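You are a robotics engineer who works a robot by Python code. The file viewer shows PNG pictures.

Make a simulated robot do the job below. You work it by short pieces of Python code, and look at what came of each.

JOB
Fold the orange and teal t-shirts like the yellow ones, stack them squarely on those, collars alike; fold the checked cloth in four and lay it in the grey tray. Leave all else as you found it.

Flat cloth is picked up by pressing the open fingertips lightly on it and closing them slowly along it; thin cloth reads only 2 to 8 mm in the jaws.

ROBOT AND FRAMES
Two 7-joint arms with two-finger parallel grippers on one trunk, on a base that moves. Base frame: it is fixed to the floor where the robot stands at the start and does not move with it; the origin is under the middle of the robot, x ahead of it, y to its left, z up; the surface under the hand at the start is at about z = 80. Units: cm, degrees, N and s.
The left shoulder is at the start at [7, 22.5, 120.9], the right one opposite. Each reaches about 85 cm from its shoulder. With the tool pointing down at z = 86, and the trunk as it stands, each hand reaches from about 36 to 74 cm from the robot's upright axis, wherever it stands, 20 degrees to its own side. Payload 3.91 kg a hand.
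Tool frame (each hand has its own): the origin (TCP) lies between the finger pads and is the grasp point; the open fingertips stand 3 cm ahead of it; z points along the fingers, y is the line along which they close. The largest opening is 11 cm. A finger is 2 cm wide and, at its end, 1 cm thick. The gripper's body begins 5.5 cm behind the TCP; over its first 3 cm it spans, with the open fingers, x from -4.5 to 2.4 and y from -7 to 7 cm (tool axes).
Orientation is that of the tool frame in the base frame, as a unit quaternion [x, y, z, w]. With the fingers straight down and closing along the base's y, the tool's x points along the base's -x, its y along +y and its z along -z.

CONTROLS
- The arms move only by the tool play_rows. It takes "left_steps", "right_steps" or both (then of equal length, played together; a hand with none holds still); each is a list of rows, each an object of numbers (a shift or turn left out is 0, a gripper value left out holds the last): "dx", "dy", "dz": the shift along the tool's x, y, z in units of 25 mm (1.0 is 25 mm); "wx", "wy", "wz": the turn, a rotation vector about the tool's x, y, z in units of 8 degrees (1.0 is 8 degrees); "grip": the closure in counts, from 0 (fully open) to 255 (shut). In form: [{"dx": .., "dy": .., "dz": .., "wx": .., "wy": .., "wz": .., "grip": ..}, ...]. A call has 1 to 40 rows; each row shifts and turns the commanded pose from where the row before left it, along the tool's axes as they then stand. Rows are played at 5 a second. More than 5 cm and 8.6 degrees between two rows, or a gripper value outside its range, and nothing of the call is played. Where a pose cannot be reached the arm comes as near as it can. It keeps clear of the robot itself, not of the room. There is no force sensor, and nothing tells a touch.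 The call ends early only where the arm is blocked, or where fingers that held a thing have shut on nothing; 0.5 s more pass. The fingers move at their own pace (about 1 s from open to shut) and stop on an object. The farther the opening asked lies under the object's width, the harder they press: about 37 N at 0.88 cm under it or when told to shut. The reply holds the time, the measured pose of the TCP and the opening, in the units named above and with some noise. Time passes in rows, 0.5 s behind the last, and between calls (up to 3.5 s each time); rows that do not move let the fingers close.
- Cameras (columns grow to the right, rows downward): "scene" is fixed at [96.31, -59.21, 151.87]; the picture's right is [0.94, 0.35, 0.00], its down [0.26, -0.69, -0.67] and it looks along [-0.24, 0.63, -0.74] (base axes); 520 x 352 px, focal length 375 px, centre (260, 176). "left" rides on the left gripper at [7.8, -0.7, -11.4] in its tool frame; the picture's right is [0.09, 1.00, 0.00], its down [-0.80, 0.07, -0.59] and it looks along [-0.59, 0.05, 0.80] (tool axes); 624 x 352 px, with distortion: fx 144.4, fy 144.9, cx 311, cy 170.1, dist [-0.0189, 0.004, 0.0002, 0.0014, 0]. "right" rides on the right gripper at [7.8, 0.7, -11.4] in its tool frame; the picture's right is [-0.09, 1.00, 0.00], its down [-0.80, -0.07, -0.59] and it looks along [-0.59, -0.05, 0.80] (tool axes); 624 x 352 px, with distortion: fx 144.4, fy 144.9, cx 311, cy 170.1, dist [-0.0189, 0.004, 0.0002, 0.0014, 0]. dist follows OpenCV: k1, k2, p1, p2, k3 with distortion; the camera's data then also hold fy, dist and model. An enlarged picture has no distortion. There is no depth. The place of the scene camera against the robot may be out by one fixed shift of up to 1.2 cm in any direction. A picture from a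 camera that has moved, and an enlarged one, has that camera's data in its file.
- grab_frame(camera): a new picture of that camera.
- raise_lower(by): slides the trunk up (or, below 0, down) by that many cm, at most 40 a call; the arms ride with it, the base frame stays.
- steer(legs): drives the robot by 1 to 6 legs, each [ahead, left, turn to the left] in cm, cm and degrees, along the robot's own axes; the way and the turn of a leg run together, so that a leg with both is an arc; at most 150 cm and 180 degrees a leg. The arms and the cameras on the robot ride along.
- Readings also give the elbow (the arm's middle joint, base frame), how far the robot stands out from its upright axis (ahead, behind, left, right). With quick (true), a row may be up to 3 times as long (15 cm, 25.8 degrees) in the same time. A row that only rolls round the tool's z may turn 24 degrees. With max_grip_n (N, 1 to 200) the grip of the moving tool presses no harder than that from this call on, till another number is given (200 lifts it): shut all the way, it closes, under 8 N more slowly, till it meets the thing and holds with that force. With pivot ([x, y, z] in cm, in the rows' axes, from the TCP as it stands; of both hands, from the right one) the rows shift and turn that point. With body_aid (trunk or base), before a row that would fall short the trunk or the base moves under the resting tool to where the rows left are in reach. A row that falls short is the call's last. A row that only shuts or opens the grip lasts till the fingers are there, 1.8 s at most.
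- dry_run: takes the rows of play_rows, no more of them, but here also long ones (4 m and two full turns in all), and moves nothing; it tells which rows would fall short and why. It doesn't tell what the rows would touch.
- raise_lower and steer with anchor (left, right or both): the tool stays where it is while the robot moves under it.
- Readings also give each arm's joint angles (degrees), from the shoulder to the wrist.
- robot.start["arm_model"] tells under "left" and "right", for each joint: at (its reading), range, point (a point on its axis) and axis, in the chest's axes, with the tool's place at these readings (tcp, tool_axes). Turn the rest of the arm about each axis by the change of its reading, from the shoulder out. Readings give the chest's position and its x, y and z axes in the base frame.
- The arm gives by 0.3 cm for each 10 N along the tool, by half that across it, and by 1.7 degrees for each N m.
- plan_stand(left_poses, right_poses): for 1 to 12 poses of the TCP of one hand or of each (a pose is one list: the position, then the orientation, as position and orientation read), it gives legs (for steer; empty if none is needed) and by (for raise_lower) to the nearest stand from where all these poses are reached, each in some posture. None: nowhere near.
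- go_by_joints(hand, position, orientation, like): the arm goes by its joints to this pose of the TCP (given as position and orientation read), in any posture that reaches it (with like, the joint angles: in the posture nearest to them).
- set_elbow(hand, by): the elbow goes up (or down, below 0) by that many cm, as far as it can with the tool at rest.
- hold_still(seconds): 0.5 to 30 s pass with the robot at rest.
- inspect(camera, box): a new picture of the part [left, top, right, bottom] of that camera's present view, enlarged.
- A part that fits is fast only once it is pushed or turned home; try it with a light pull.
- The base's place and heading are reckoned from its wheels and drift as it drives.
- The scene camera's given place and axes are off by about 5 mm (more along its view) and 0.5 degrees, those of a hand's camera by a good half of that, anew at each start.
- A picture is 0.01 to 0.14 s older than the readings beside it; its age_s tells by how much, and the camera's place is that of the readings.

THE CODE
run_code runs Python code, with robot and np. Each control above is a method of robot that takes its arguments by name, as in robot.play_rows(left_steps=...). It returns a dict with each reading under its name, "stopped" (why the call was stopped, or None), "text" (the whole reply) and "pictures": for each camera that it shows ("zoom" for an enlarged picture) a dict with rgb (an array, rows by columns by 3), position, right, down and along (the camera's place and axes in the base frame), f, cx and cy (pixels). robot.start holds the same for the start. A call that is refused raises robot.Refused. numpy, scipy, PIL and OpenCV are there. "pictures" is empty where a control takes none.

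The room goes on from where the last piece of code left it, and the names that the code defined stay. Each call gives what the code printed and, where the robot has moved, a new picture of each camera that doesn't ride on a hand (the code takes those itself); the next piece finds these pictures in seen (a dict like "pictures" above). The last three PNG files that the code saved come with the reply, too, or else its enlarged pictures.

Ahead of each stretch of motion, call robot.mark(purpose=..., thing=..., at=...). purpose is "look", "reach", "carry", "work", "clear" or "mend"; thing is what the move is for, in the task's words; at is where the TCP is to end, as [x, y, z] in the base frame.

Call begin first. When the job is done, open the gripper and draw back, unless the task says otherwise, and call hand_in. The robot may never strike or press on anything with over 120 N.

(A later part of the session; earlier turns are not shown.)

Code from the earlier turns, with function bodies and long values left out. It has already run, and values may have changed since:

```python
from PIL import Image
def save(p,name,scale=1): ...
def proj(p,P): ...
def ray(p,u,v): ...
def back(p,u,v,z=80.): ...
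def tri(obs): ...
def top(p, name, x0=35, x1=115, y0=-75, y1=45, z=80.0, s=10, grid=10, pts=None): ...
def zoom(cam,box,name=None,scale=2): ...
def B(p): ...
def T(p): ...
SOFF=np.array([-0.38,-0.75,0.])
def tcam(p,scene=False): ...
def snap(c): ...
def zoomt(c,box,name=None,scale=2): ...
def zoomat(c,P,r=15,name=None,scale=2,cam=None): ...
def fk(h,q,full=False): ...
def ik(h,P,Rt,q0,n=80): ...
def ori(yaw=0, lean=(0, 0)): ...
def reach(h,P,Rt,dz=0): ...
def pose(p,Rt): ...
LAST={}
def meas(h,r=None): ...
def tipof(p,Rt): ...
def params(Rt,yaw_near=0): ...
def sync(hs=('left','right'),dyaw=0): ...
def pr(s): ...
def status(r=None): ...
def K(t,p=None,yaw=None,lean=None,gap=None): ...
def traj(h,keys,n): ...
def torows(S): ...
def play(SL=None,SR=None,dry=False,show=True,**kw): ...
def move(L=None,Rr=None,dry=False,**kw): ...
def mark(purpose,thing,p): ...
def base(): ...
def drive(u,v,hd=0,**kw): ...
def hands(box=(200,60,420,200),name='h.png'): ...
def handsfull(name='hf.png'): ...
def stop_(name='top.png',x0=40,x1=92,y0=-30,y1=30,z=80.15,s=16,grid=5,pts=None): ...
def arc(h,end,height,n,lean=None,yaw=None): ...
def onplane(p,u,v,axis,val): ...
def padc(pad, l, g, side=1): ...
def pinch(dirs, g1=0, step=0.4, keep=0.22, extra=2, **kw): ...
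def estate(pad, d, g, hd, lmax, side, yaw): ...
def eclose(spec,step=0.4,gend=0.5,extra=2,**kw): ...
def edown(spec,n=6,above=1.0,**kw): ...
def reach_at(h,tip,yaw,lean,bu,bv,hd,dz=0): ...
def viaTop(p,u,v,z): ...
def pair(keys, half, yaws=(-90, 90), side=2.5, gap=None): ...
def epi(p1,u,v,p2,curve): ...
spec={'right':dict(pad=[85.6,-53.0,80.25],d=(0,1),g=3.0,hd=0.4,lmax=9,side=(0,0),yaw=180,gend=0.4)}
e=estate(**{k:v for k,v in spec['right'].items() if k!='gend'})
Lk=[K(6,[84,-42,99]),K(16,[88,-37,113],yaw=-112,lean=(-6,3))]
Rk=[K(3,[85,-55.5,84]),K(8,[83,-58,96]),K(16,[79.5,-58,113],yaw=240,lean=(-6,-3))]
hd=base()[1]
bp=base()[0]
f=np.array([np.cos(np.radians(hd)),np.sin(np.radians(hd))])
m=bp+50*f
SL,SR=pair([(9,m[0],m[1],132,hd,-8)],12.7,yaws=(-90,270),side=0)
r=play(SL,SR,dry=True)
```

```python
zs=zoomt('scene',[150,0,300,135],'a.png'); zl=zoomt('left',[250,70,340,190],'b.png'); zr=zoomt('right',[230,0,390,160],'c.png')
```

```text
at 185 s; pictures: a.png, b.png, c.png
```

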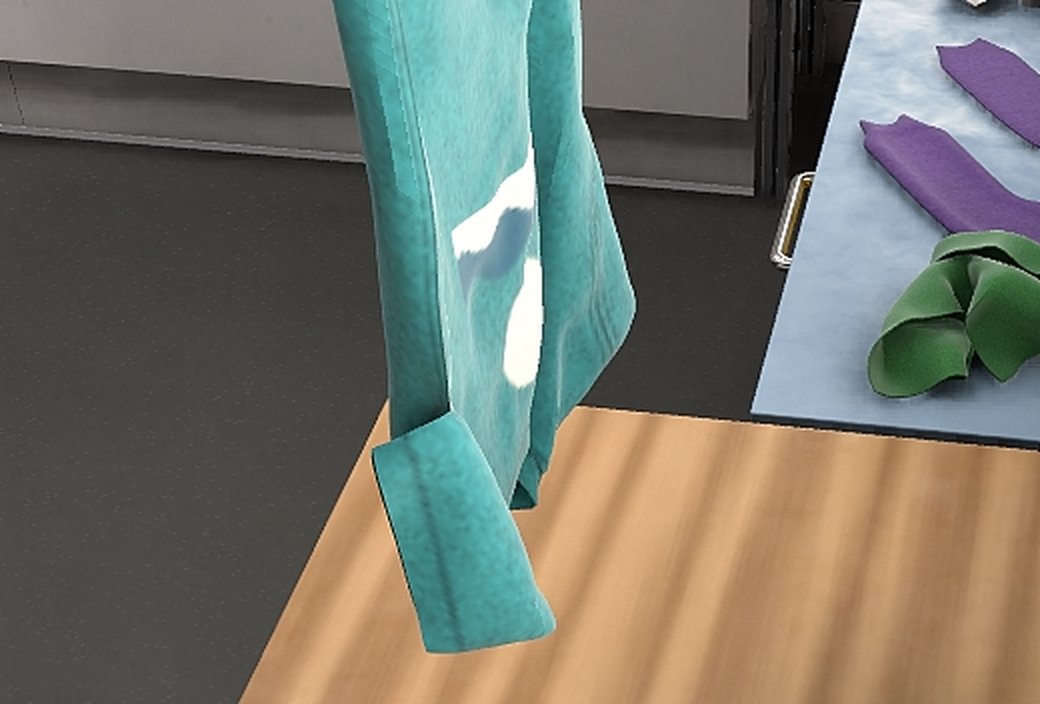

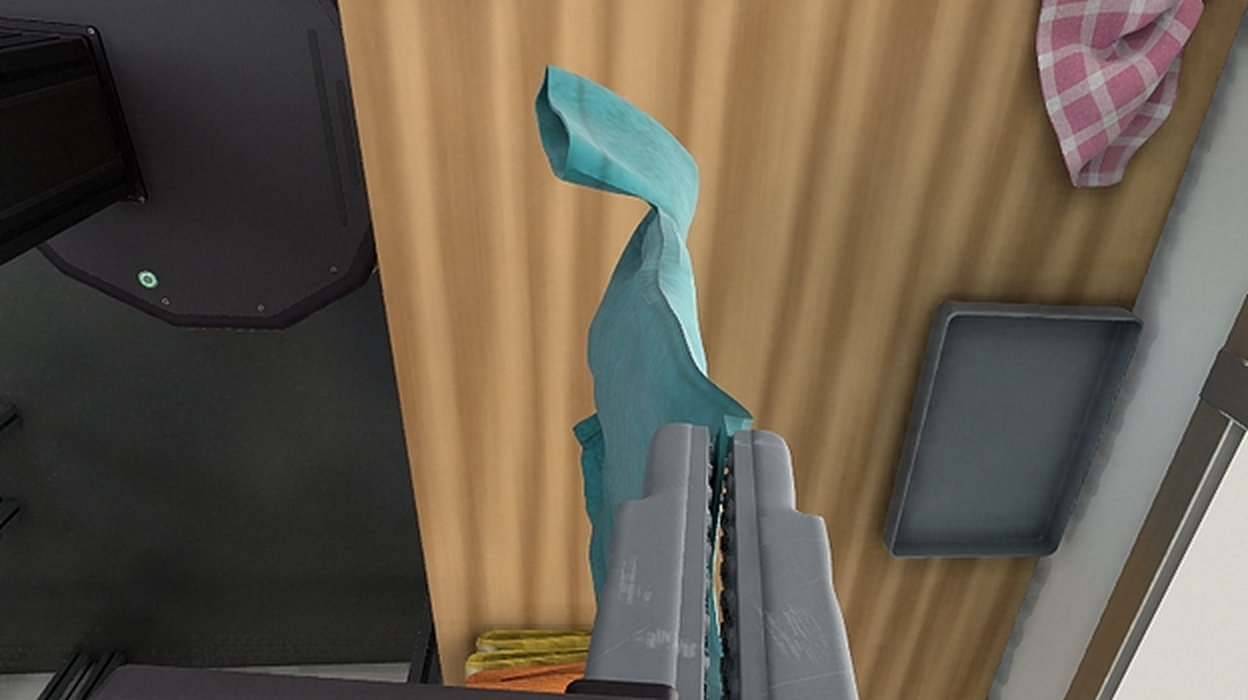

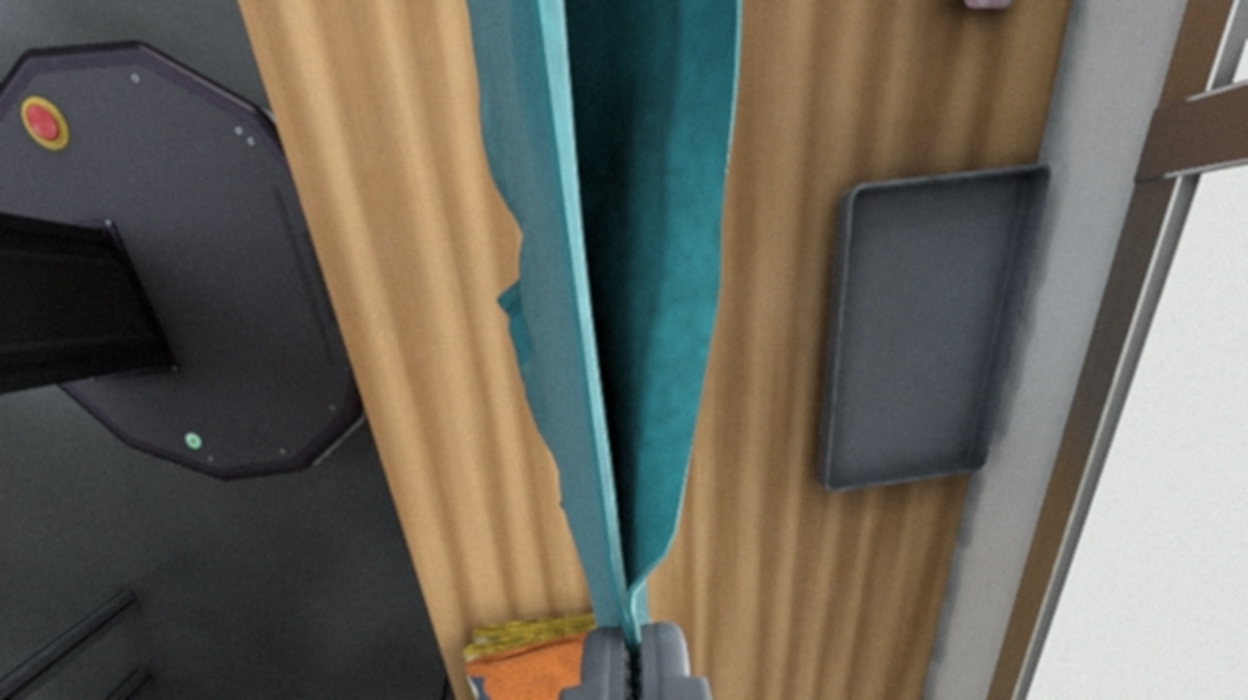

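```python
for v in(-7,-2,3): print(v,onplane(zs,525/2,508/2,1,v))
print('right cuff low',tri([(zs,427/2,652/2),(zr,500/2,298/2)]), onplane(zs,427/2,652/2,1,-22))
print('left cuff',onplane(zl,549/2,67/2,2,100))
print('print band',onplane(zs,452/2,232/2,0,61))
stop_('a.png',x0=42,x1=70,y0=-57,y1=-31,z=85.5,s=30,grid=2);
```

```text
-7 [62.50787619 -7.         99.09512002]
-2 [61.09108657 -2.         95.3491977 ]
3 [59.67429696  3.         91.60327538]
right cuff low (array([57.10863726, -6.66377117, 89.69654631]), [0.24, 0.24]) [ 62.40193943 -22.         103.1187929 ]
left cuff [ 56.31371959  13.99354273 100.        ]
print band [ 61.          -8.88054691 113.30346306]
at 185 s; pictures: a.png
```

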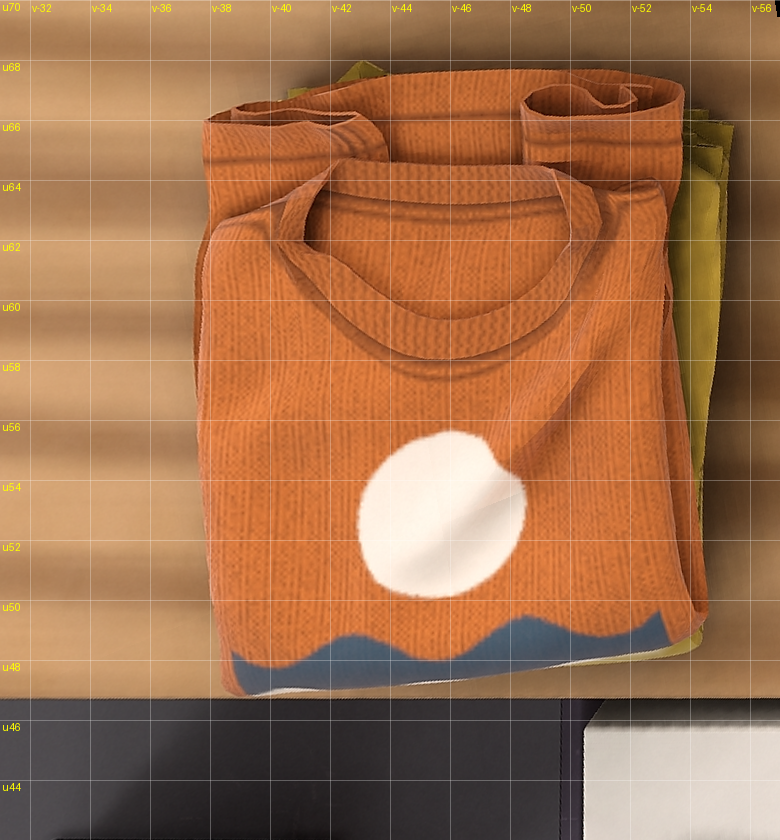

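```python
SL,SR=pair([(10,41.5,-2,125,0,-5)],12.8,yaws=(-90,270),side=0)
r=play(SL,SR,dry=True)
if 'every row' in r['text']:
    mark('carry','teal t-shirt',[41.5,-14.8,111])
    play(SL,SR,show=False)
    LAST['r']=robot.raise_lower(by=-17); sync(); status()
    zoomt('scene',[90,20,290,220],'a.png'); handsfull('b.png')
```

```text
left rows 10 max step 2.89 max turn 0.49
right rows 10 max step 2.93 max turn 0.5
every row is in reach
t 190.4 stopped None base [10.3, -0.41, 11.8] chest z 120.84
  left tip [ 41.59  10.75 108.02] ang [-89.8  -5.   -0. ] gap 0.27 | cmd [ 41.59  10.75 108.02 -89.83  -5.05  -0.     0.  ] q [151.3, 41.3, -111.5, 139.1, -69.2, 39.8, 96.7]
  right tip [ 41.64 -14.83 107.99] ang [270.1  -4.7  -0.2] gap 0.27 | cmd [ 41.64 -14.83 107.99 270.08  -4.74  -0.19   0.  ] q [151.9, 41.3, -111.9, 139.4, -68.6, 40.3, -81.7]
at 191 s; pictures: scene, a.png, b.png
```

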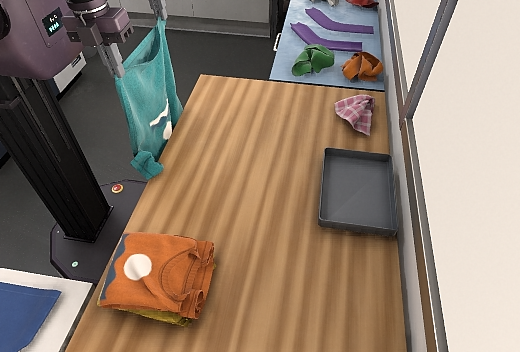

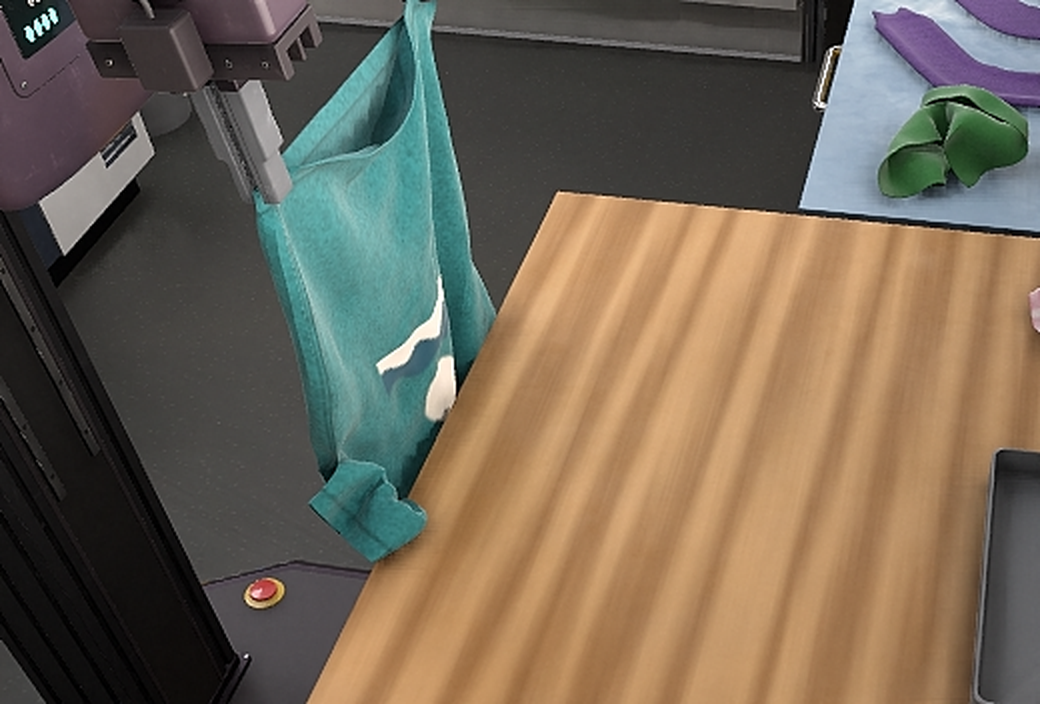

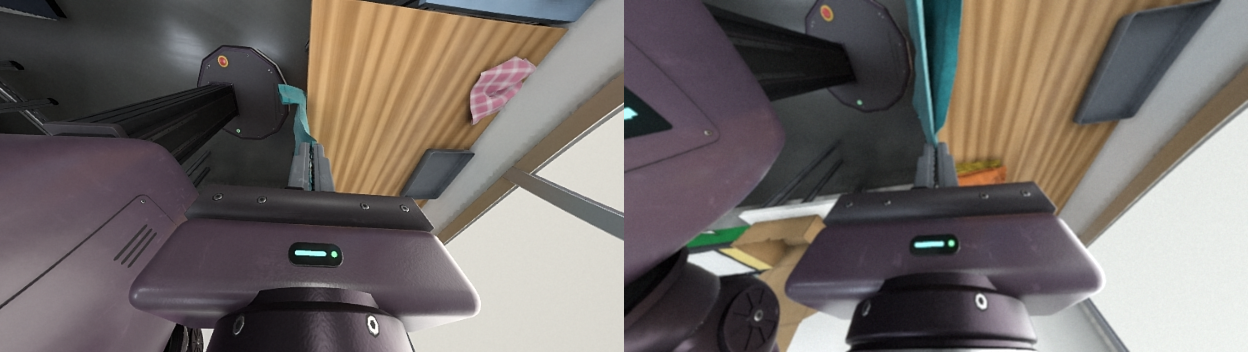

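```python
SL,SR=pair([(6,49,-2,97,0,0),(15,62,-2,86,0,10)],12.8,yaws=(-90,270),side=0)
r=play(SL,SR,dry=True)
if 'every row' in r['text']:
    mark('carry','teal t-shirt',[80,-14.8,89])
    play(SL,SR,show=False)
    zoomt('scene',[120,60,340,230],'a.png')
    p0,h0=base(); drive(28,-2,0)
    zoomt('scene',[120,60,340,230],'b.png'); handsfull('c.png')
```

```text
left rows 15 max step 2.95 max turn 1.5
right rows 15 max step 2.94 max turn 1.47
every row is in reach
t 198.6 stopped None base [27.79, 3.53, 11.4] chest z 120.78
  left tip [80.14 10.78 85.85] ang [-90.7  10.    0. ] gap 0.27 | cmd [ 80.14  10.78  85.85 -90.69  10.03   0.02   0.  ] q [105.5, 15.9, -128.0, 77.6, -65.0, 29.9, 59.2]
  right tip [ 79.96 -14.91  85.96] ang [269.4   9.9   0. ] gap 0.27 | cmd [ 79.96 -14.91  85.96 269.4    9.88   0.04   0.  ] q [106.1, 17.0, -128.3, 79.0, -64.7, 29.6, -118.9]
(array([27.94639103, -1.93500092]), 0.20000000000000107)
at 199 s; pictures: scene, a.png, b.png, c.png
```

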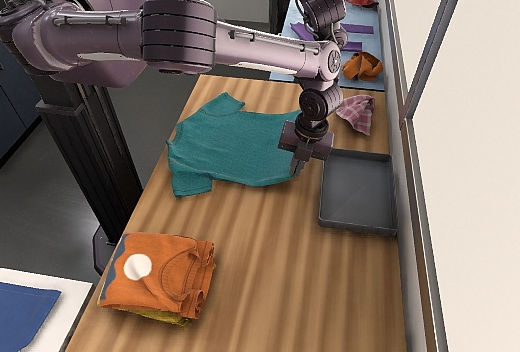

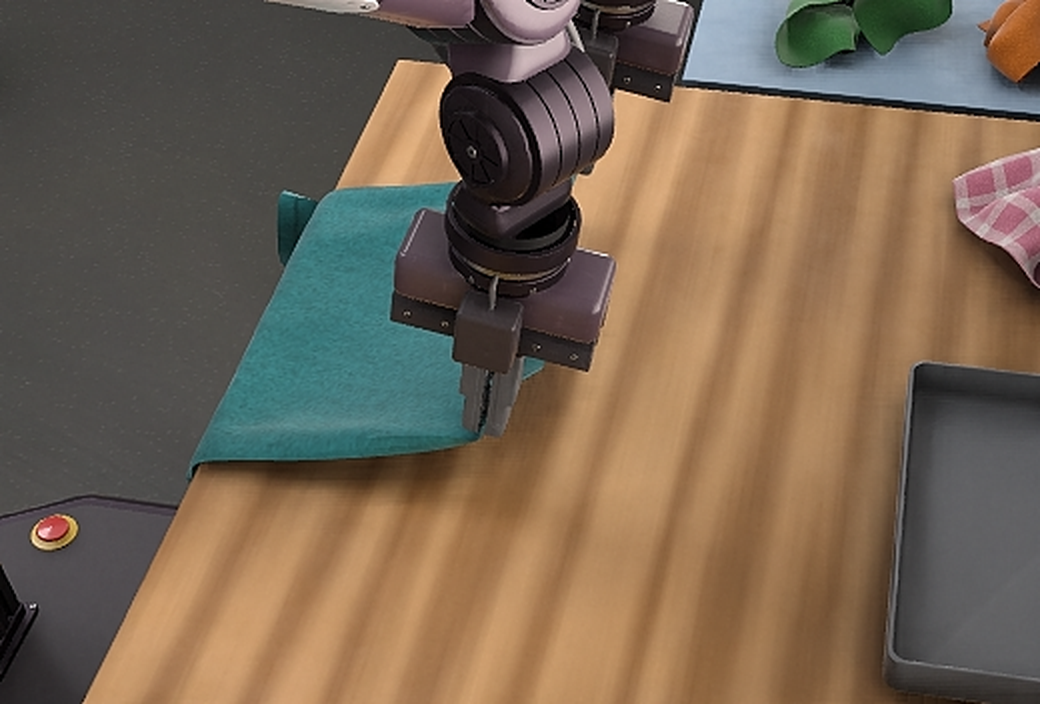

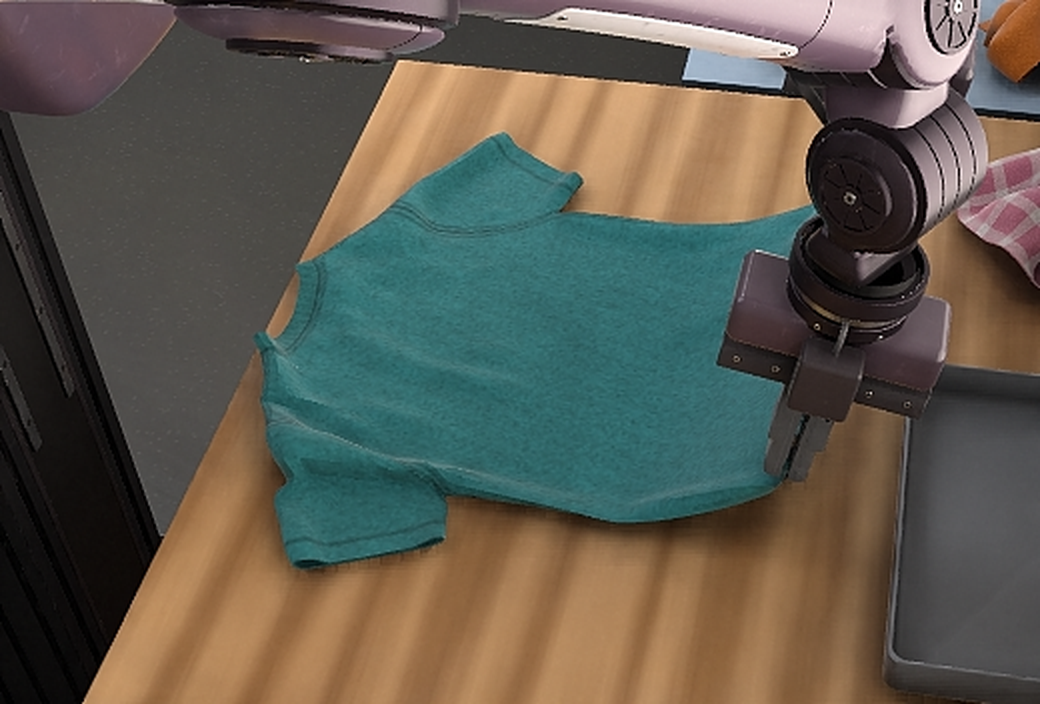

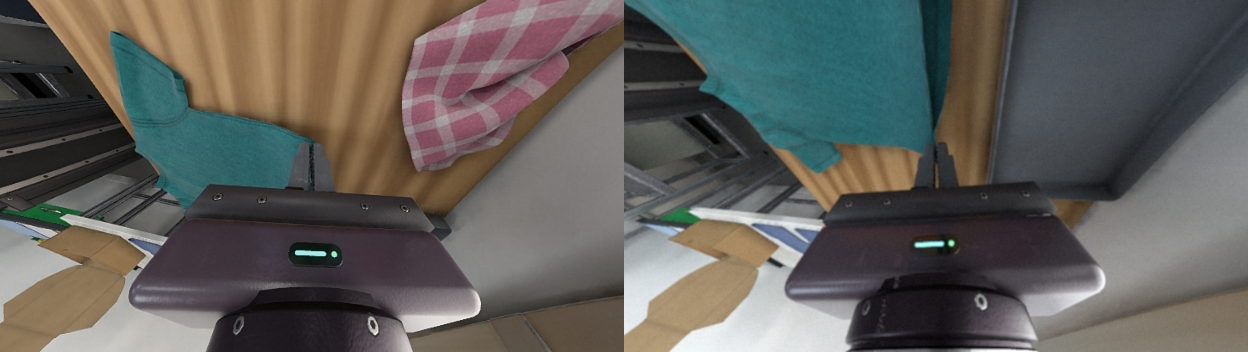

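```python
SL,SR=pair([(8,83.4,-2,81.0,0,14)],12.9,yaws=(-90,270),side=0)
r=play(SL,SR,dry=True)
if 'every row' in r['text']:
    mark('carry','teal t-shirt',[84,-14.9,84])
    play(SL,SR)
    stop_(); hands((120,20,500,200))
```

```text
left rows 8 max step 1.1 max turn 0.74
right rows 8 max step 1.13 max turn 0.76
every row is in reach
t 200.9 stopped None base [27.8, 3.54, 11.4] chest z 120.71
  left tip [83.44 10.9  81.04] ang [-90.3  13.7   0.1] gap 0.27 | cmd [ 83.4  10.9  81.  -90.   14.    0.    0. ] q [95.2, 5.9, -131.8, 54.3, -67.1, 37.7, 48.8]
  right tip [ 83.36 -14.87  81.06] ang [269.9  13.6   0.2] gap 0.27 | cmd [ 83.4 -14.9  81.  270.   14.    0.    0. ] q [95.8, 6.7, -132.3, 55.8, -66.3, 37.5, -129.7]
at 201 s; pictures: scene, top.png, h.png
```

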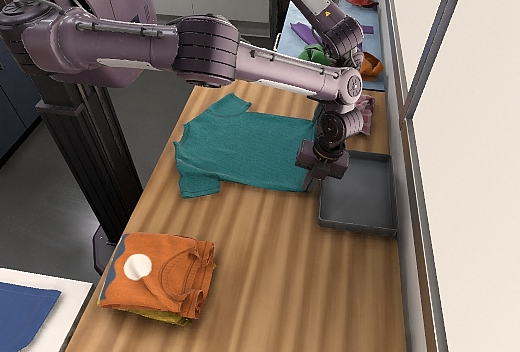

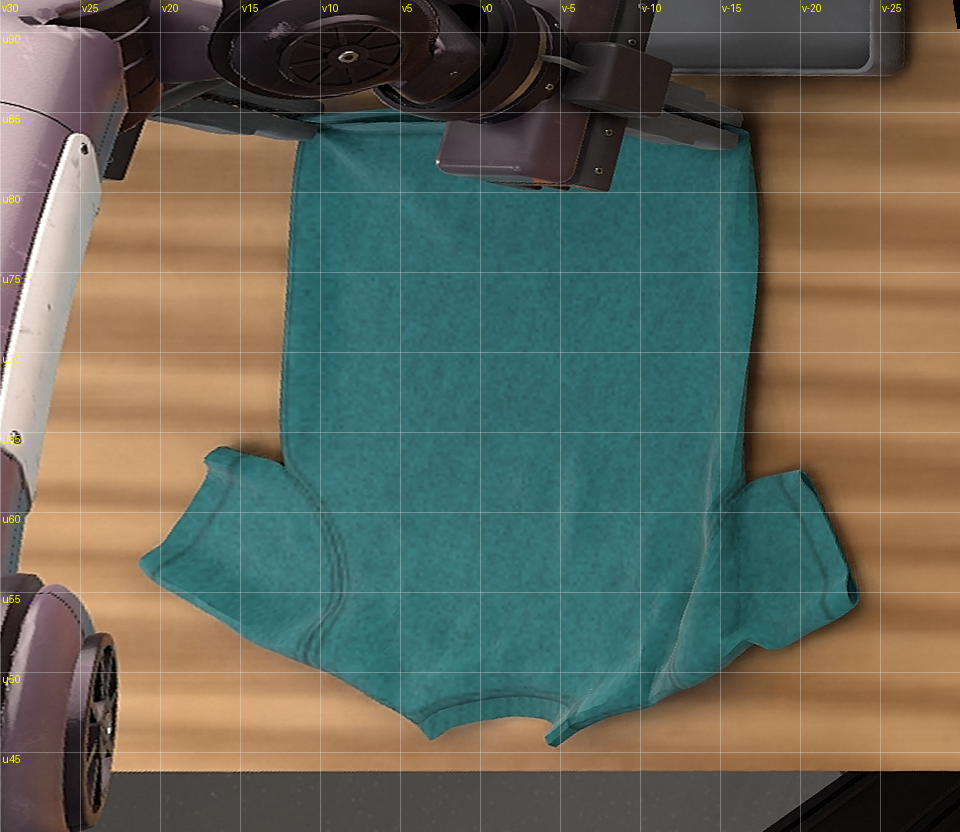

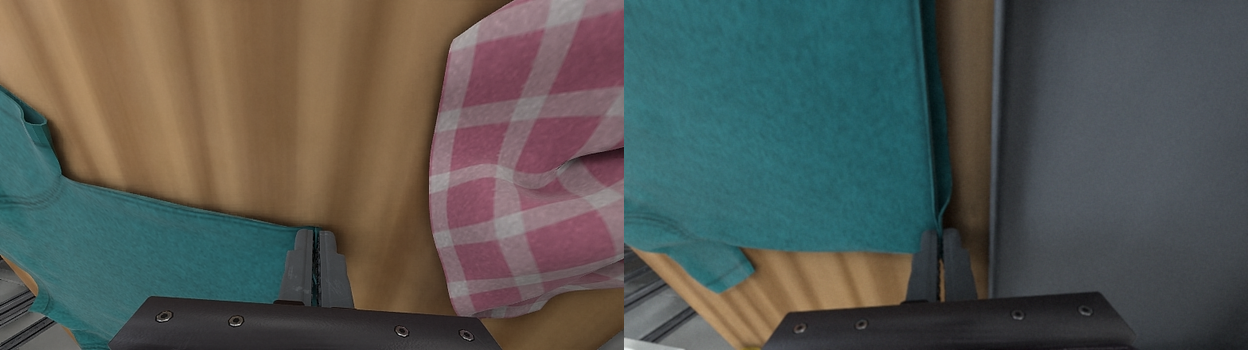

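```python
Lk=[K(3,[84.3,10.9,81.4],gap=2.4,lean=(12,0)),K(6,[85,10.9,84.5],lean=(6,0)),K(20,[80,3,87],yaw=-170,lean=(-4,0))]
Rk=[K(3,[84.3,-14.9,81.4],gap=2.4,lean=(12,0)),K(6,[85,-14.9,84.5],lean=(6,0),gap=2.4),K(20,[56,-12,87],yaw=180,lean=(0,0),gap=7)]
r=move(Lk,Rk,dry=True)
if 'every row' in r['text']:
    mark('clear','teal t-shirt',[56,-12,90])
    move(Lk,Rk)
    a,b=hands((160,20,460,200),'h.png'); zoomt('scene',[160,120,260,210],'b.png'); stop_()
```

```text
left rows 20 max step 1.39 max turn 4.47
right rows 20 max step 3.13 max turn 4.92
every row is in reach
t 206.1 stopped None base [27.8, 3.54, 11.4] chest z 120.77
  left tip [79.96  3.   87.11] ang [-170.    -4.    -0.1] gap 2.38 | cmd [  80.     3.    87.  -170.    -4.     0.     2.4] q [110.8, 10.2, -127.4, 89.4, -55.7, 16.5, -1.4]
  right tip [ 55.91 -12.02  87.05] ang [180.1   0.1  -0.1] gap 6.98 | cmd [ 56. -12.  87. 180.   0.   0.   7.] q [101.6, 31.8, -111.4, 137.9, -72.4, -4.7, 13.8]
at 206 s; pictures: scene, h.png, b.png, top.png
```

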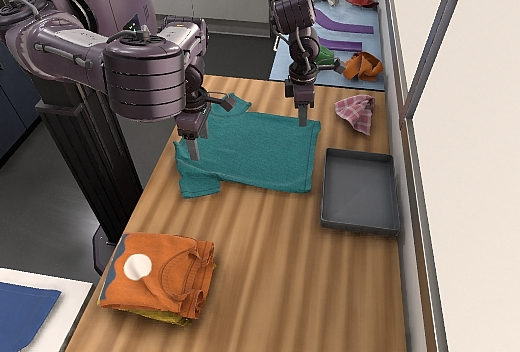

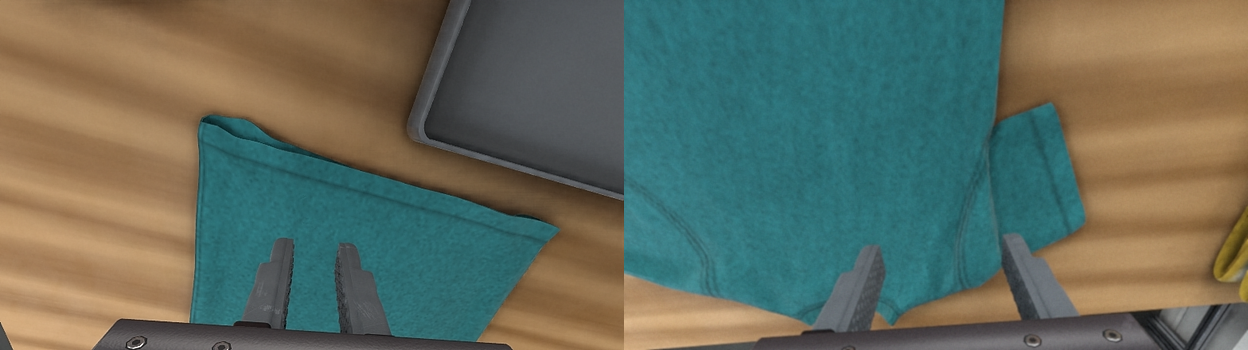

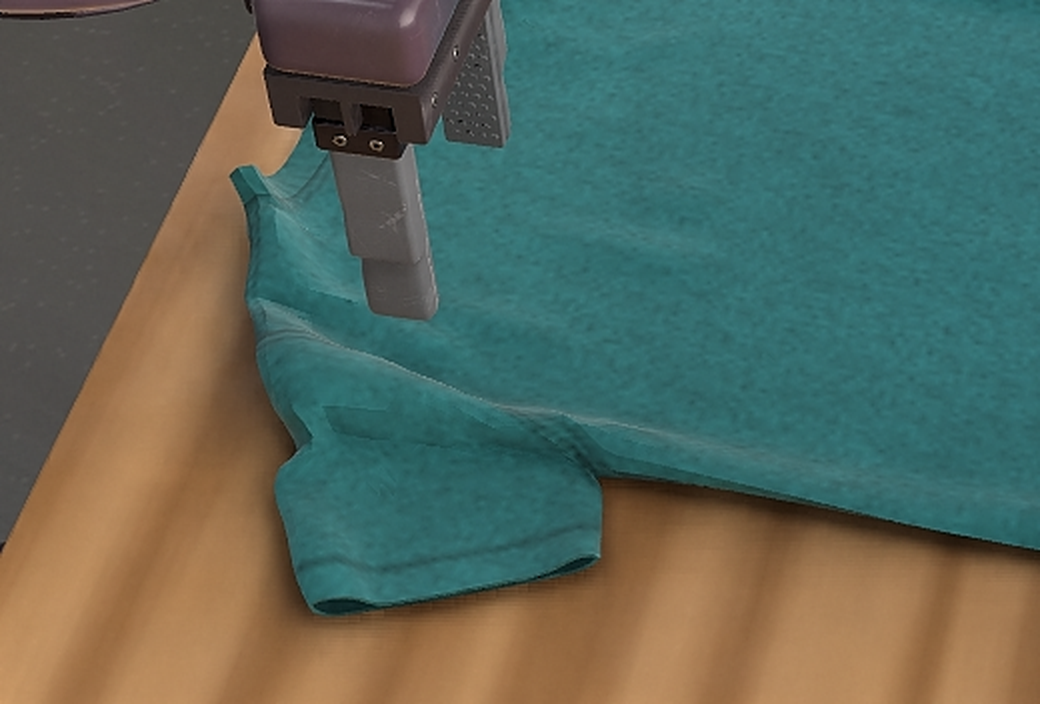

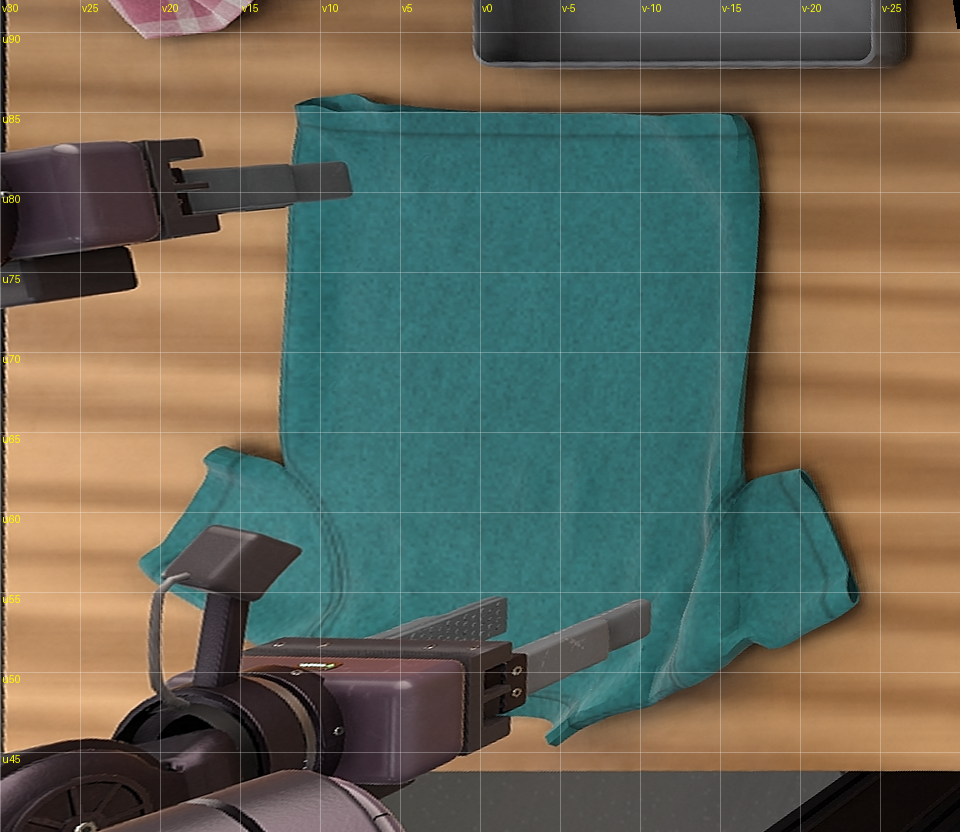

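```python
sync()
nr=np.array([-0.39,0.92]); cR=np.array([57.2,-22.45])+nr*1.0
Lk=[K(12,[80.5,-16.4,82.5],yaw=-180,lean=(-10,-2),gap=2.6)]
Rk=[K(12,[*cR,82.6],yaw=203,lean=tuple(-2*nr),gap=2.6)]
move(Lk,Rk,dry=True)
for st in[(28,-2,0),(28,-2,-10),(28,-6,0),(29,-5,-5)]:
    print(st,reach_at('left',[80.5,-16.4,80],-180,(-4,-2),*st),reach_at('right',[57,-1,82],170,(0,15),*st))
```

```text
left rows 12 max step 2.48 max turn 0.99
right rows 12 max step 1.31 max turn 1.92
left hand would fall short: row 11 (row 11: the arm would meet the robot's body; short by 1.0 cm and 1.0 degrees; the last pose is in reach with the trunk moved by -5.0 cm; with body_aid the robot looks for a place from which the rows are in reach)
(28, -2, 0) (array([ 63., -21., -56.,  30., -79., -53., -54.]), np.float64(1.24)) (array([  92.,   -8., -112.,  104.,  -82.,    2.,   30.]), np.float64(0.0))
(28, -2, -10) (array([  93.,  -12., -126.,   55.,  -62.,   18.,   -8.]), np.float64(0.01)) (array([  92.,  -18., -112.,   96.,  -82.,    4.,   22.]), np.float64(0.0))
(28, -6, 0) (array([  92.,  -21., -128.,   49.,  -61.,   21.,  -14.]), np.float64(0.01)) (array([  92.,  -15., -112.,   95.,  -82.,    5.,   29.]), np.float64(0.0))
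(29, -5, -5) (array([  93.,  -13., -125.,   59.,  -61.,   17.,   -9.]), np.float64(0.01)) (array([  92.,  -19., -111.,   95.,  -82.,    5.,   28.]), np.float64(0.0))
at 206 s; pictures: scene
```

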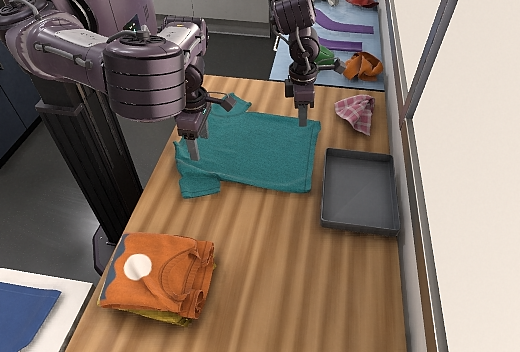

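```python
mark('reach','teal t-shirt',[*cR,85.6])
drive(28.5,-6,-4)
Lk=[K(10,[80.7,-16.4,82.5],yaw=-180,lean=(-5,-2),gap=2.8)]
Rk=[K(10,[*cR,82.6],yaw=203,lean=tuple(-2*nr),gap=2.8)]
r=move(Lk,Rk,dry=True)
if 'every row' in r['text']:
    move(Lk,Rk)
    a,b=hands((230,70,390,190))
    x=top(a,None,x0=72,x1=88,y0=-24,y1=-8,s=32,grid=1,z=80.3); y=top(b,None,x0=50,x1=66,y0=-29,y1=-13,s=32,grid=1,z=80.3)
    Image.fromarray(np.hstack([np.array(x),np.array(y)])).save('a.png')
```

```text
t 207.6 stopped None base [29.38, -0.4, 7.3] chest z 120.77
  left tip [80.7  -4.95 87.09] ang [-174.2   -4.     0.2] gap 2.38 | cmd [  80.7    -4.95   87.09 -174.16   -4.01    0.19    2.4 ] q [110.8, 10.2, -127.4, 89.4, -55.7, 16.5, -1.3]
  right tip [ 55.66 -18.2   87.02] ang [175.9   0.1  -0.2] gap 6.98 | cmd [ 55.66 -18.2   87.02 175.91   0.08  -0.24   7.  ] q [101.6, 31.9, -111.5, 137.9, -72.4, -4.7, 13.7]
(array([28.74276872, -6.0989873 ]), -3.8999999999999995)
left rows 10 max step 1.84 max turn 0.64
right rows 10 max step 0.84 max turn 2.71
every row is in reach
t 210.6 stopped None base [29.38, -0.38, 7.3] chest z 120.76
  left tip [ 80.75 -16.34  82.53] ang [-180.2   -5.2   -2. ] gap 2.69 | cmd [  80.7  -16.4   82.5 -180.    -5.    -2.     2.8] q [98.1, -11.7, -123.7, 63.7, -62.1, 16.7, -7.9]
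  right tip [ 56.85 -21.43  82.65] ang [203.    0.9  -1.8] gap 2.77 | cmd [ 56.81 -21.53  82.6  203.     0.78  -1.84   2.8 ] q [98.3, 40.0, -120.0, 133.9, -65.9, -11.3, -27.4]
at 211 s; pictures: scene, h.png, a.png
```

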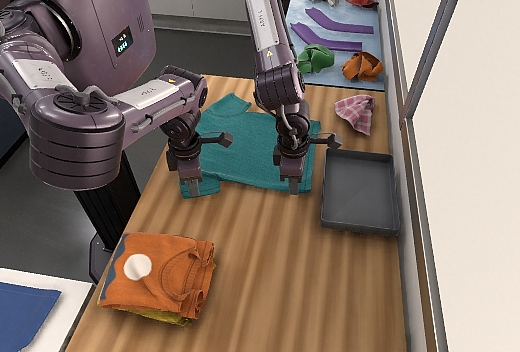

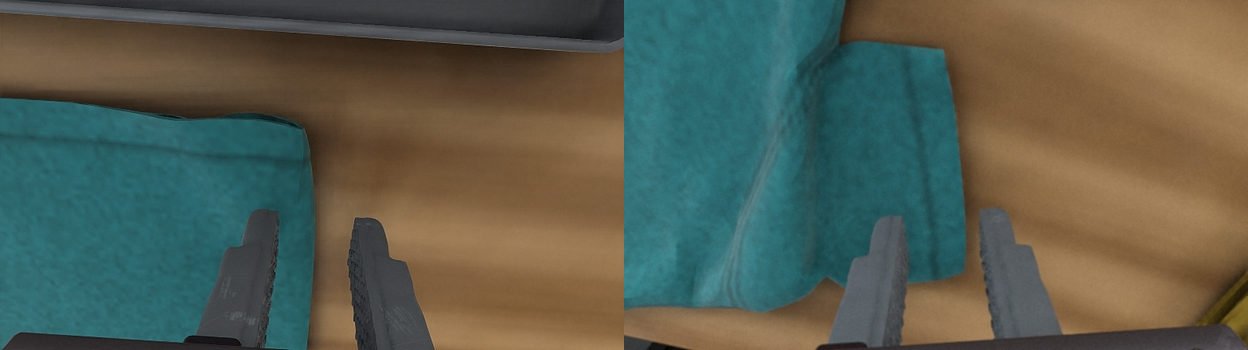

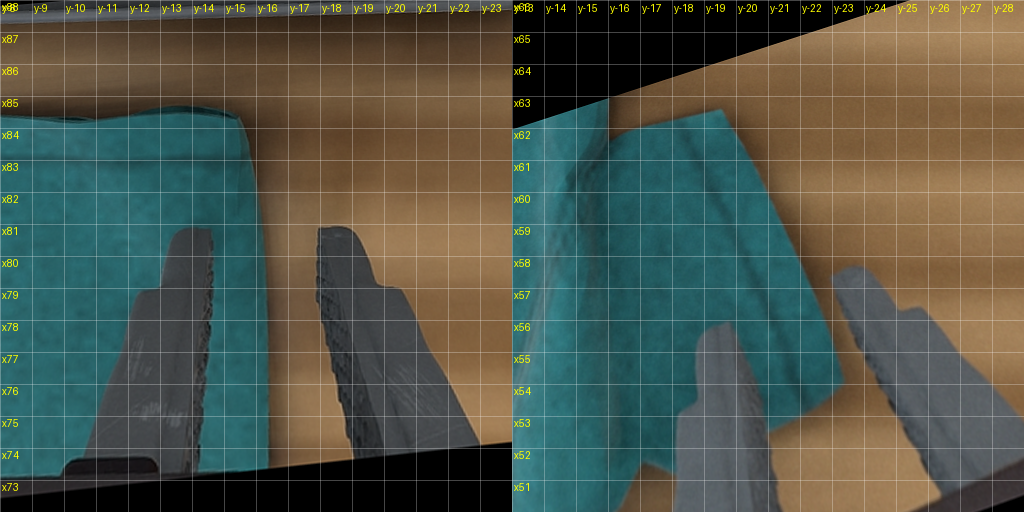

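```python
SOFF=SOFF+B([-0.2,0.55,0])
sync()
spec={'left':dict(pad=[80.9,-14.15,80.12],d=(0,1),g=2.7,hd=0.1,lmax=2.5,side=(-4,0),yaw=-180,gend=0.4),
      'right':dict(pad=[56.3,-19.95,80.05],d=nr,g=2.7,hd=0.1,lmax=2.5,side=(0,0),yaw=203,gend=0.4)}
mark('reach','teal t-shirt',[56.8,-21.2,83])
edown(spec,n=5,above=0.7,show=False)
mark('work','teal t-shirt',[56.4,-23.6,84])
eclose(spec)
hands((260,110,360,180),'a.png')
if min(LAST['r']['left_finger_gap'],LAST['r']['right_finger_gap'])>0.12:
    move([K(2,[80.9,-14.4,80.6]),K(7,[80.9,-14.9,80.7])],[K(2,[56.5,-20.4,80.7]),K(7,[58,-23.4,80.9],yaw=208)])
    stop_(); hands((160,20,460,200),'h.png')
```

```text
t 214.0 stopped None base [29.38, -0.39, 7.3] chest z 120.72
  left tip [ 80.83 -14.44  80.25] ang [-179.6   -3.8   -2.6] gap 0.27 | cmd [  80.9   -14.35   80.11 -180.     -4.     -2.5     0.  ] q [93.7, -9.1, -121.9, 62.1, -63.9, 13.5, -11.5]
  right tip [ 56.48 -20.21  80.2 ] ang [202.8   0.9  -2.3] gap 0.27 | cmd [ 56.38 -20.13  80.04 203.     0.98  -2.3    0.  ] q [94.0, 37.2, -121.1, 131.0, -63.2, -15.0, -27.9]
t 215.9 stopped None base [29.38, -0.38, 7.3] chest z 120.43
  left tip [ 80.85 -14.93  80.69] ang [-179.6   -3.8   -2.7] gap 0.23 | cmd [  80.9  -14.9   80.7 -180.    -4.    -2.5    0. ] q [94.4, -9.8, -121.4, 61.7, -64.8, 14.1, -11.4]
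  right tip [ 58.07 -23.44  80.93] ang [208.    1.   -2.3] gap 0.27 | cmd [ 58.   -23.4   80.9  208.     0.98  -2.3    0.  ] q [98.7, 44.0, -123.8, 131.2, -62.4, -11.7, -39.9]
at 216 s; pictures: scene, a.png, top.png, h.png
```

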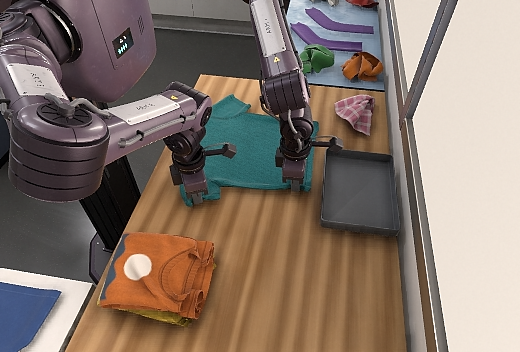

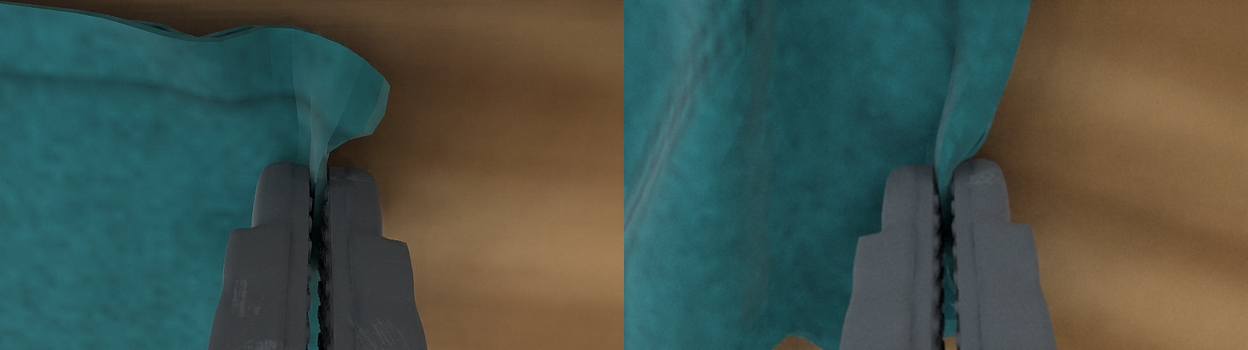

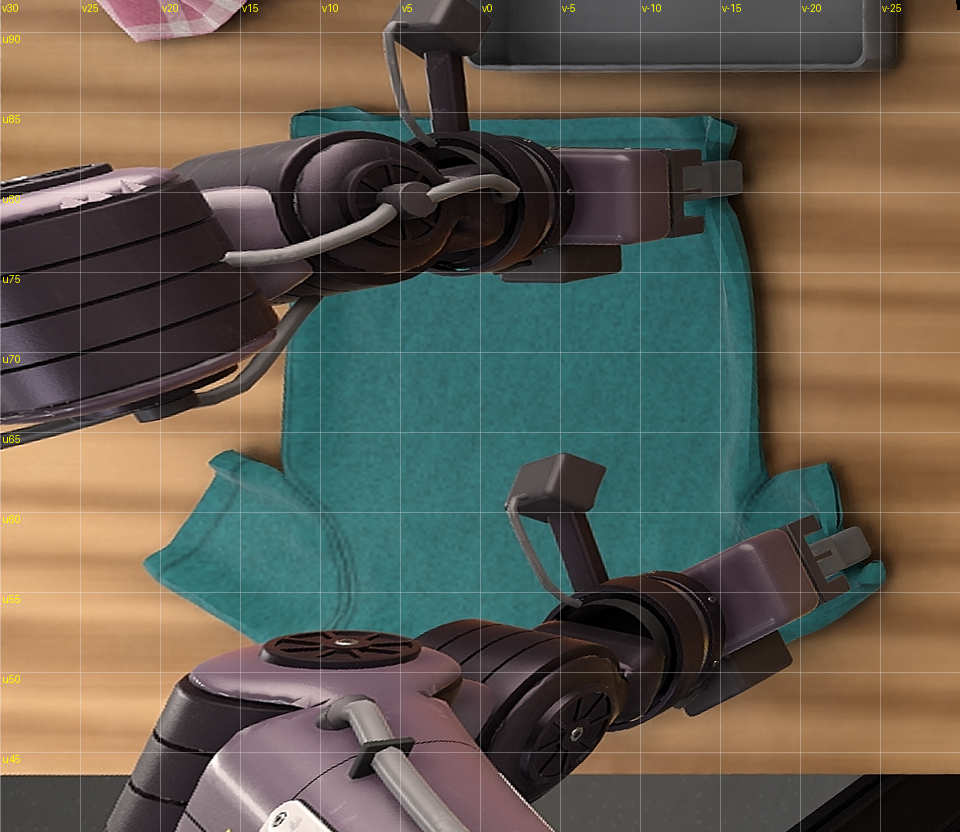

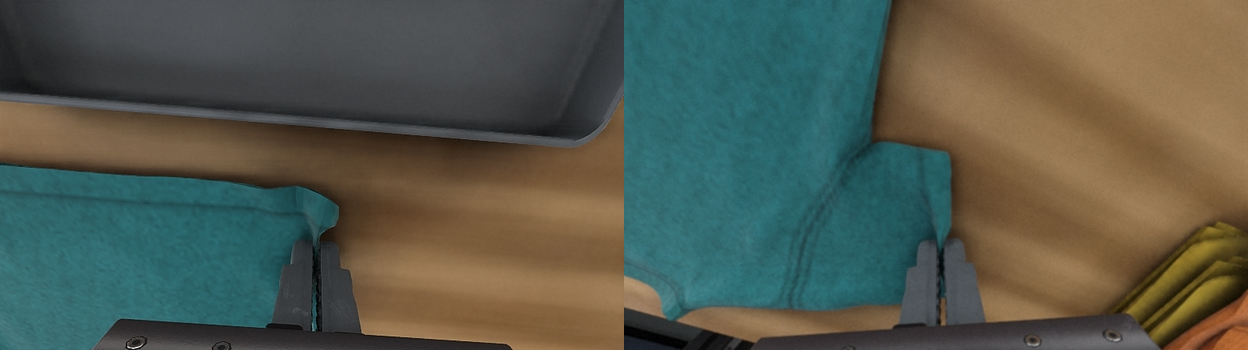

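```python
b=snap('right'); a=snap('left'); zb=zoomt('right',[120,60,400,200])
top(zb,'a.png',x0=42,x1=68,y0=-28,y1=8,s=28,grid=2,z=80.3)
hands((280,110,360,170),'b.png'); zoomt('scene',[170,160,320,215],'c.png');
```

```text
at 216 s; pictures: a.png, b.png, c.png
```

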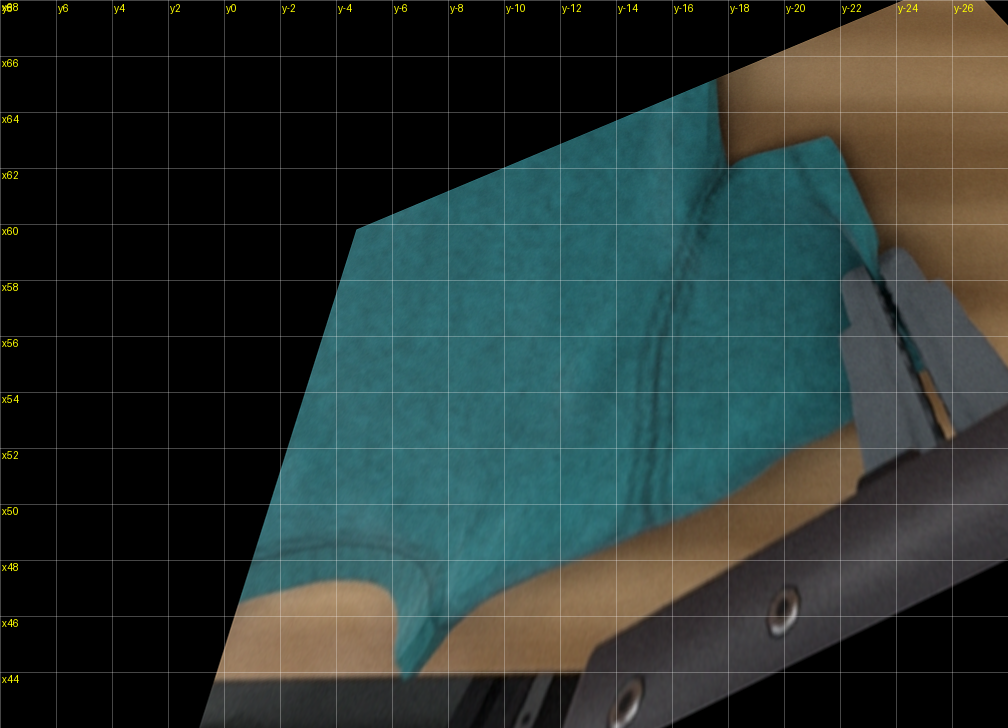

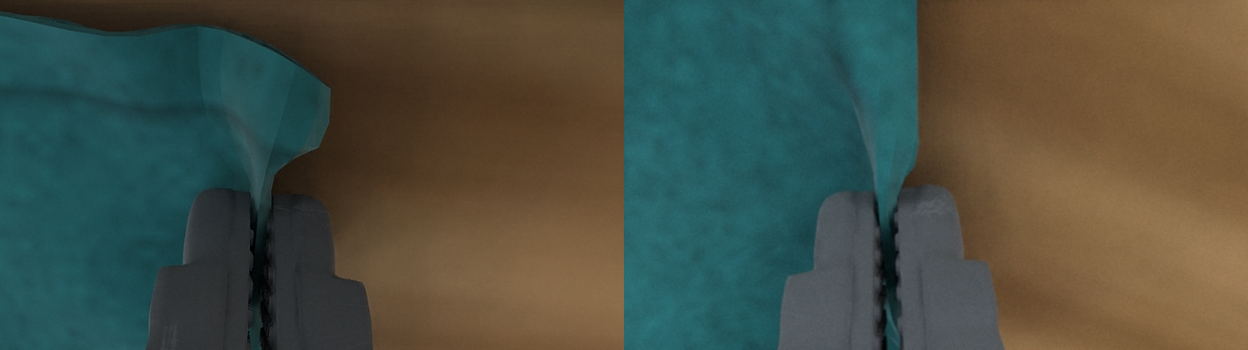

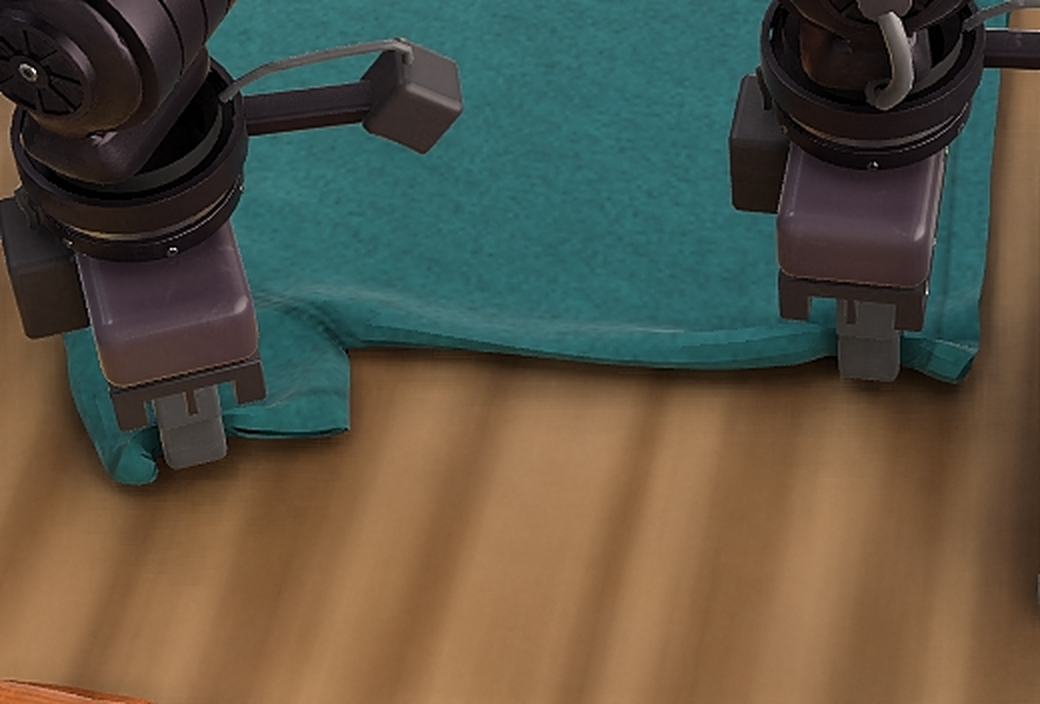

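```python
SL=arc('left',[80.9,-8.3,81.5],2.0,18,lean=(-4,42)); SR=arc('right',[57.3,0.0,81.8],6.3,18,lean=(4,16),yaw=165)
r=play(SL,SR,dry=True)
if 'every row' in r['text']:
    mark('work','teal t-shirt',[57.5,0.8,84.7])
    play(SL,SR)
    hands((160,20,460,200),'h.png'); stop_(); zoomt('scene',[165,100,325,200],'c.png')
```

```text
left rows 18 max step 0.87 max turn 3.08
right rows 18 max step 2.6 max turn 3.26
right hand would fall short: row 18 (row 18: the arm would meet the robot's body; short by 0.7 cm and 2.0 degrees; the last pose is in reach with the trunk moved by 10.0 cm; with body_aid the robot looks for a place from which the rows are in reach)
at 216 s; pictures: scene
```

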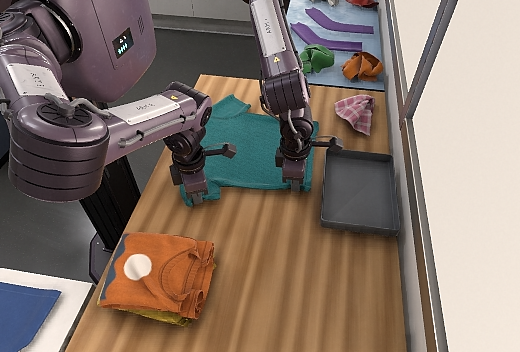

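```python
SL=arc('left',[80.9,-8.3,81.5],2.0,18,lean=(-4,42)); SR=arc('right',[57.3,0.0,81.8],6.3,18,lean=(12,8),yaw=165)
r=play(SL,SR,dry=True)
if 'every row' in r['text']:
    mark('work','teal t-shirt',[57.8,0.4,84.7])
    play(SL,SR)
    hands((160,20,460,200),'h.png'); stop_(); zoomt('scene',[165,100,325,200],'c.png')
```

```text
left rows 18 max step 0.87 max turn 3.08
right rows 18 max step 2.57 max turn 3.18
every row is in reach
t 220.6 stopped None base [29.38, -0.38, 7.3] chest z 120.72
  left tip [80.83 -8.3  81.41] ang [-179.6   -3.9   41.9] gap 0.23 | cmd [  80.9   -8.3   81.5 -180.    -4.    42.     0. ] q [84.0, 37.9, -114.2, 91.5, -24.4, 13.6, -29.8]
  right tip [57.42  0.03 81.81] ang [165.2  12.1   7.8] gap 0.27 | cmd [ 57.3   0.   81.8 165.   12.    8.    0. ] q [95.0, -12.9, -113.3, 92.6, -70.9, 16.9, 25.2]
at 221 s; pictures: scene, h.png, top.png, c.png
```

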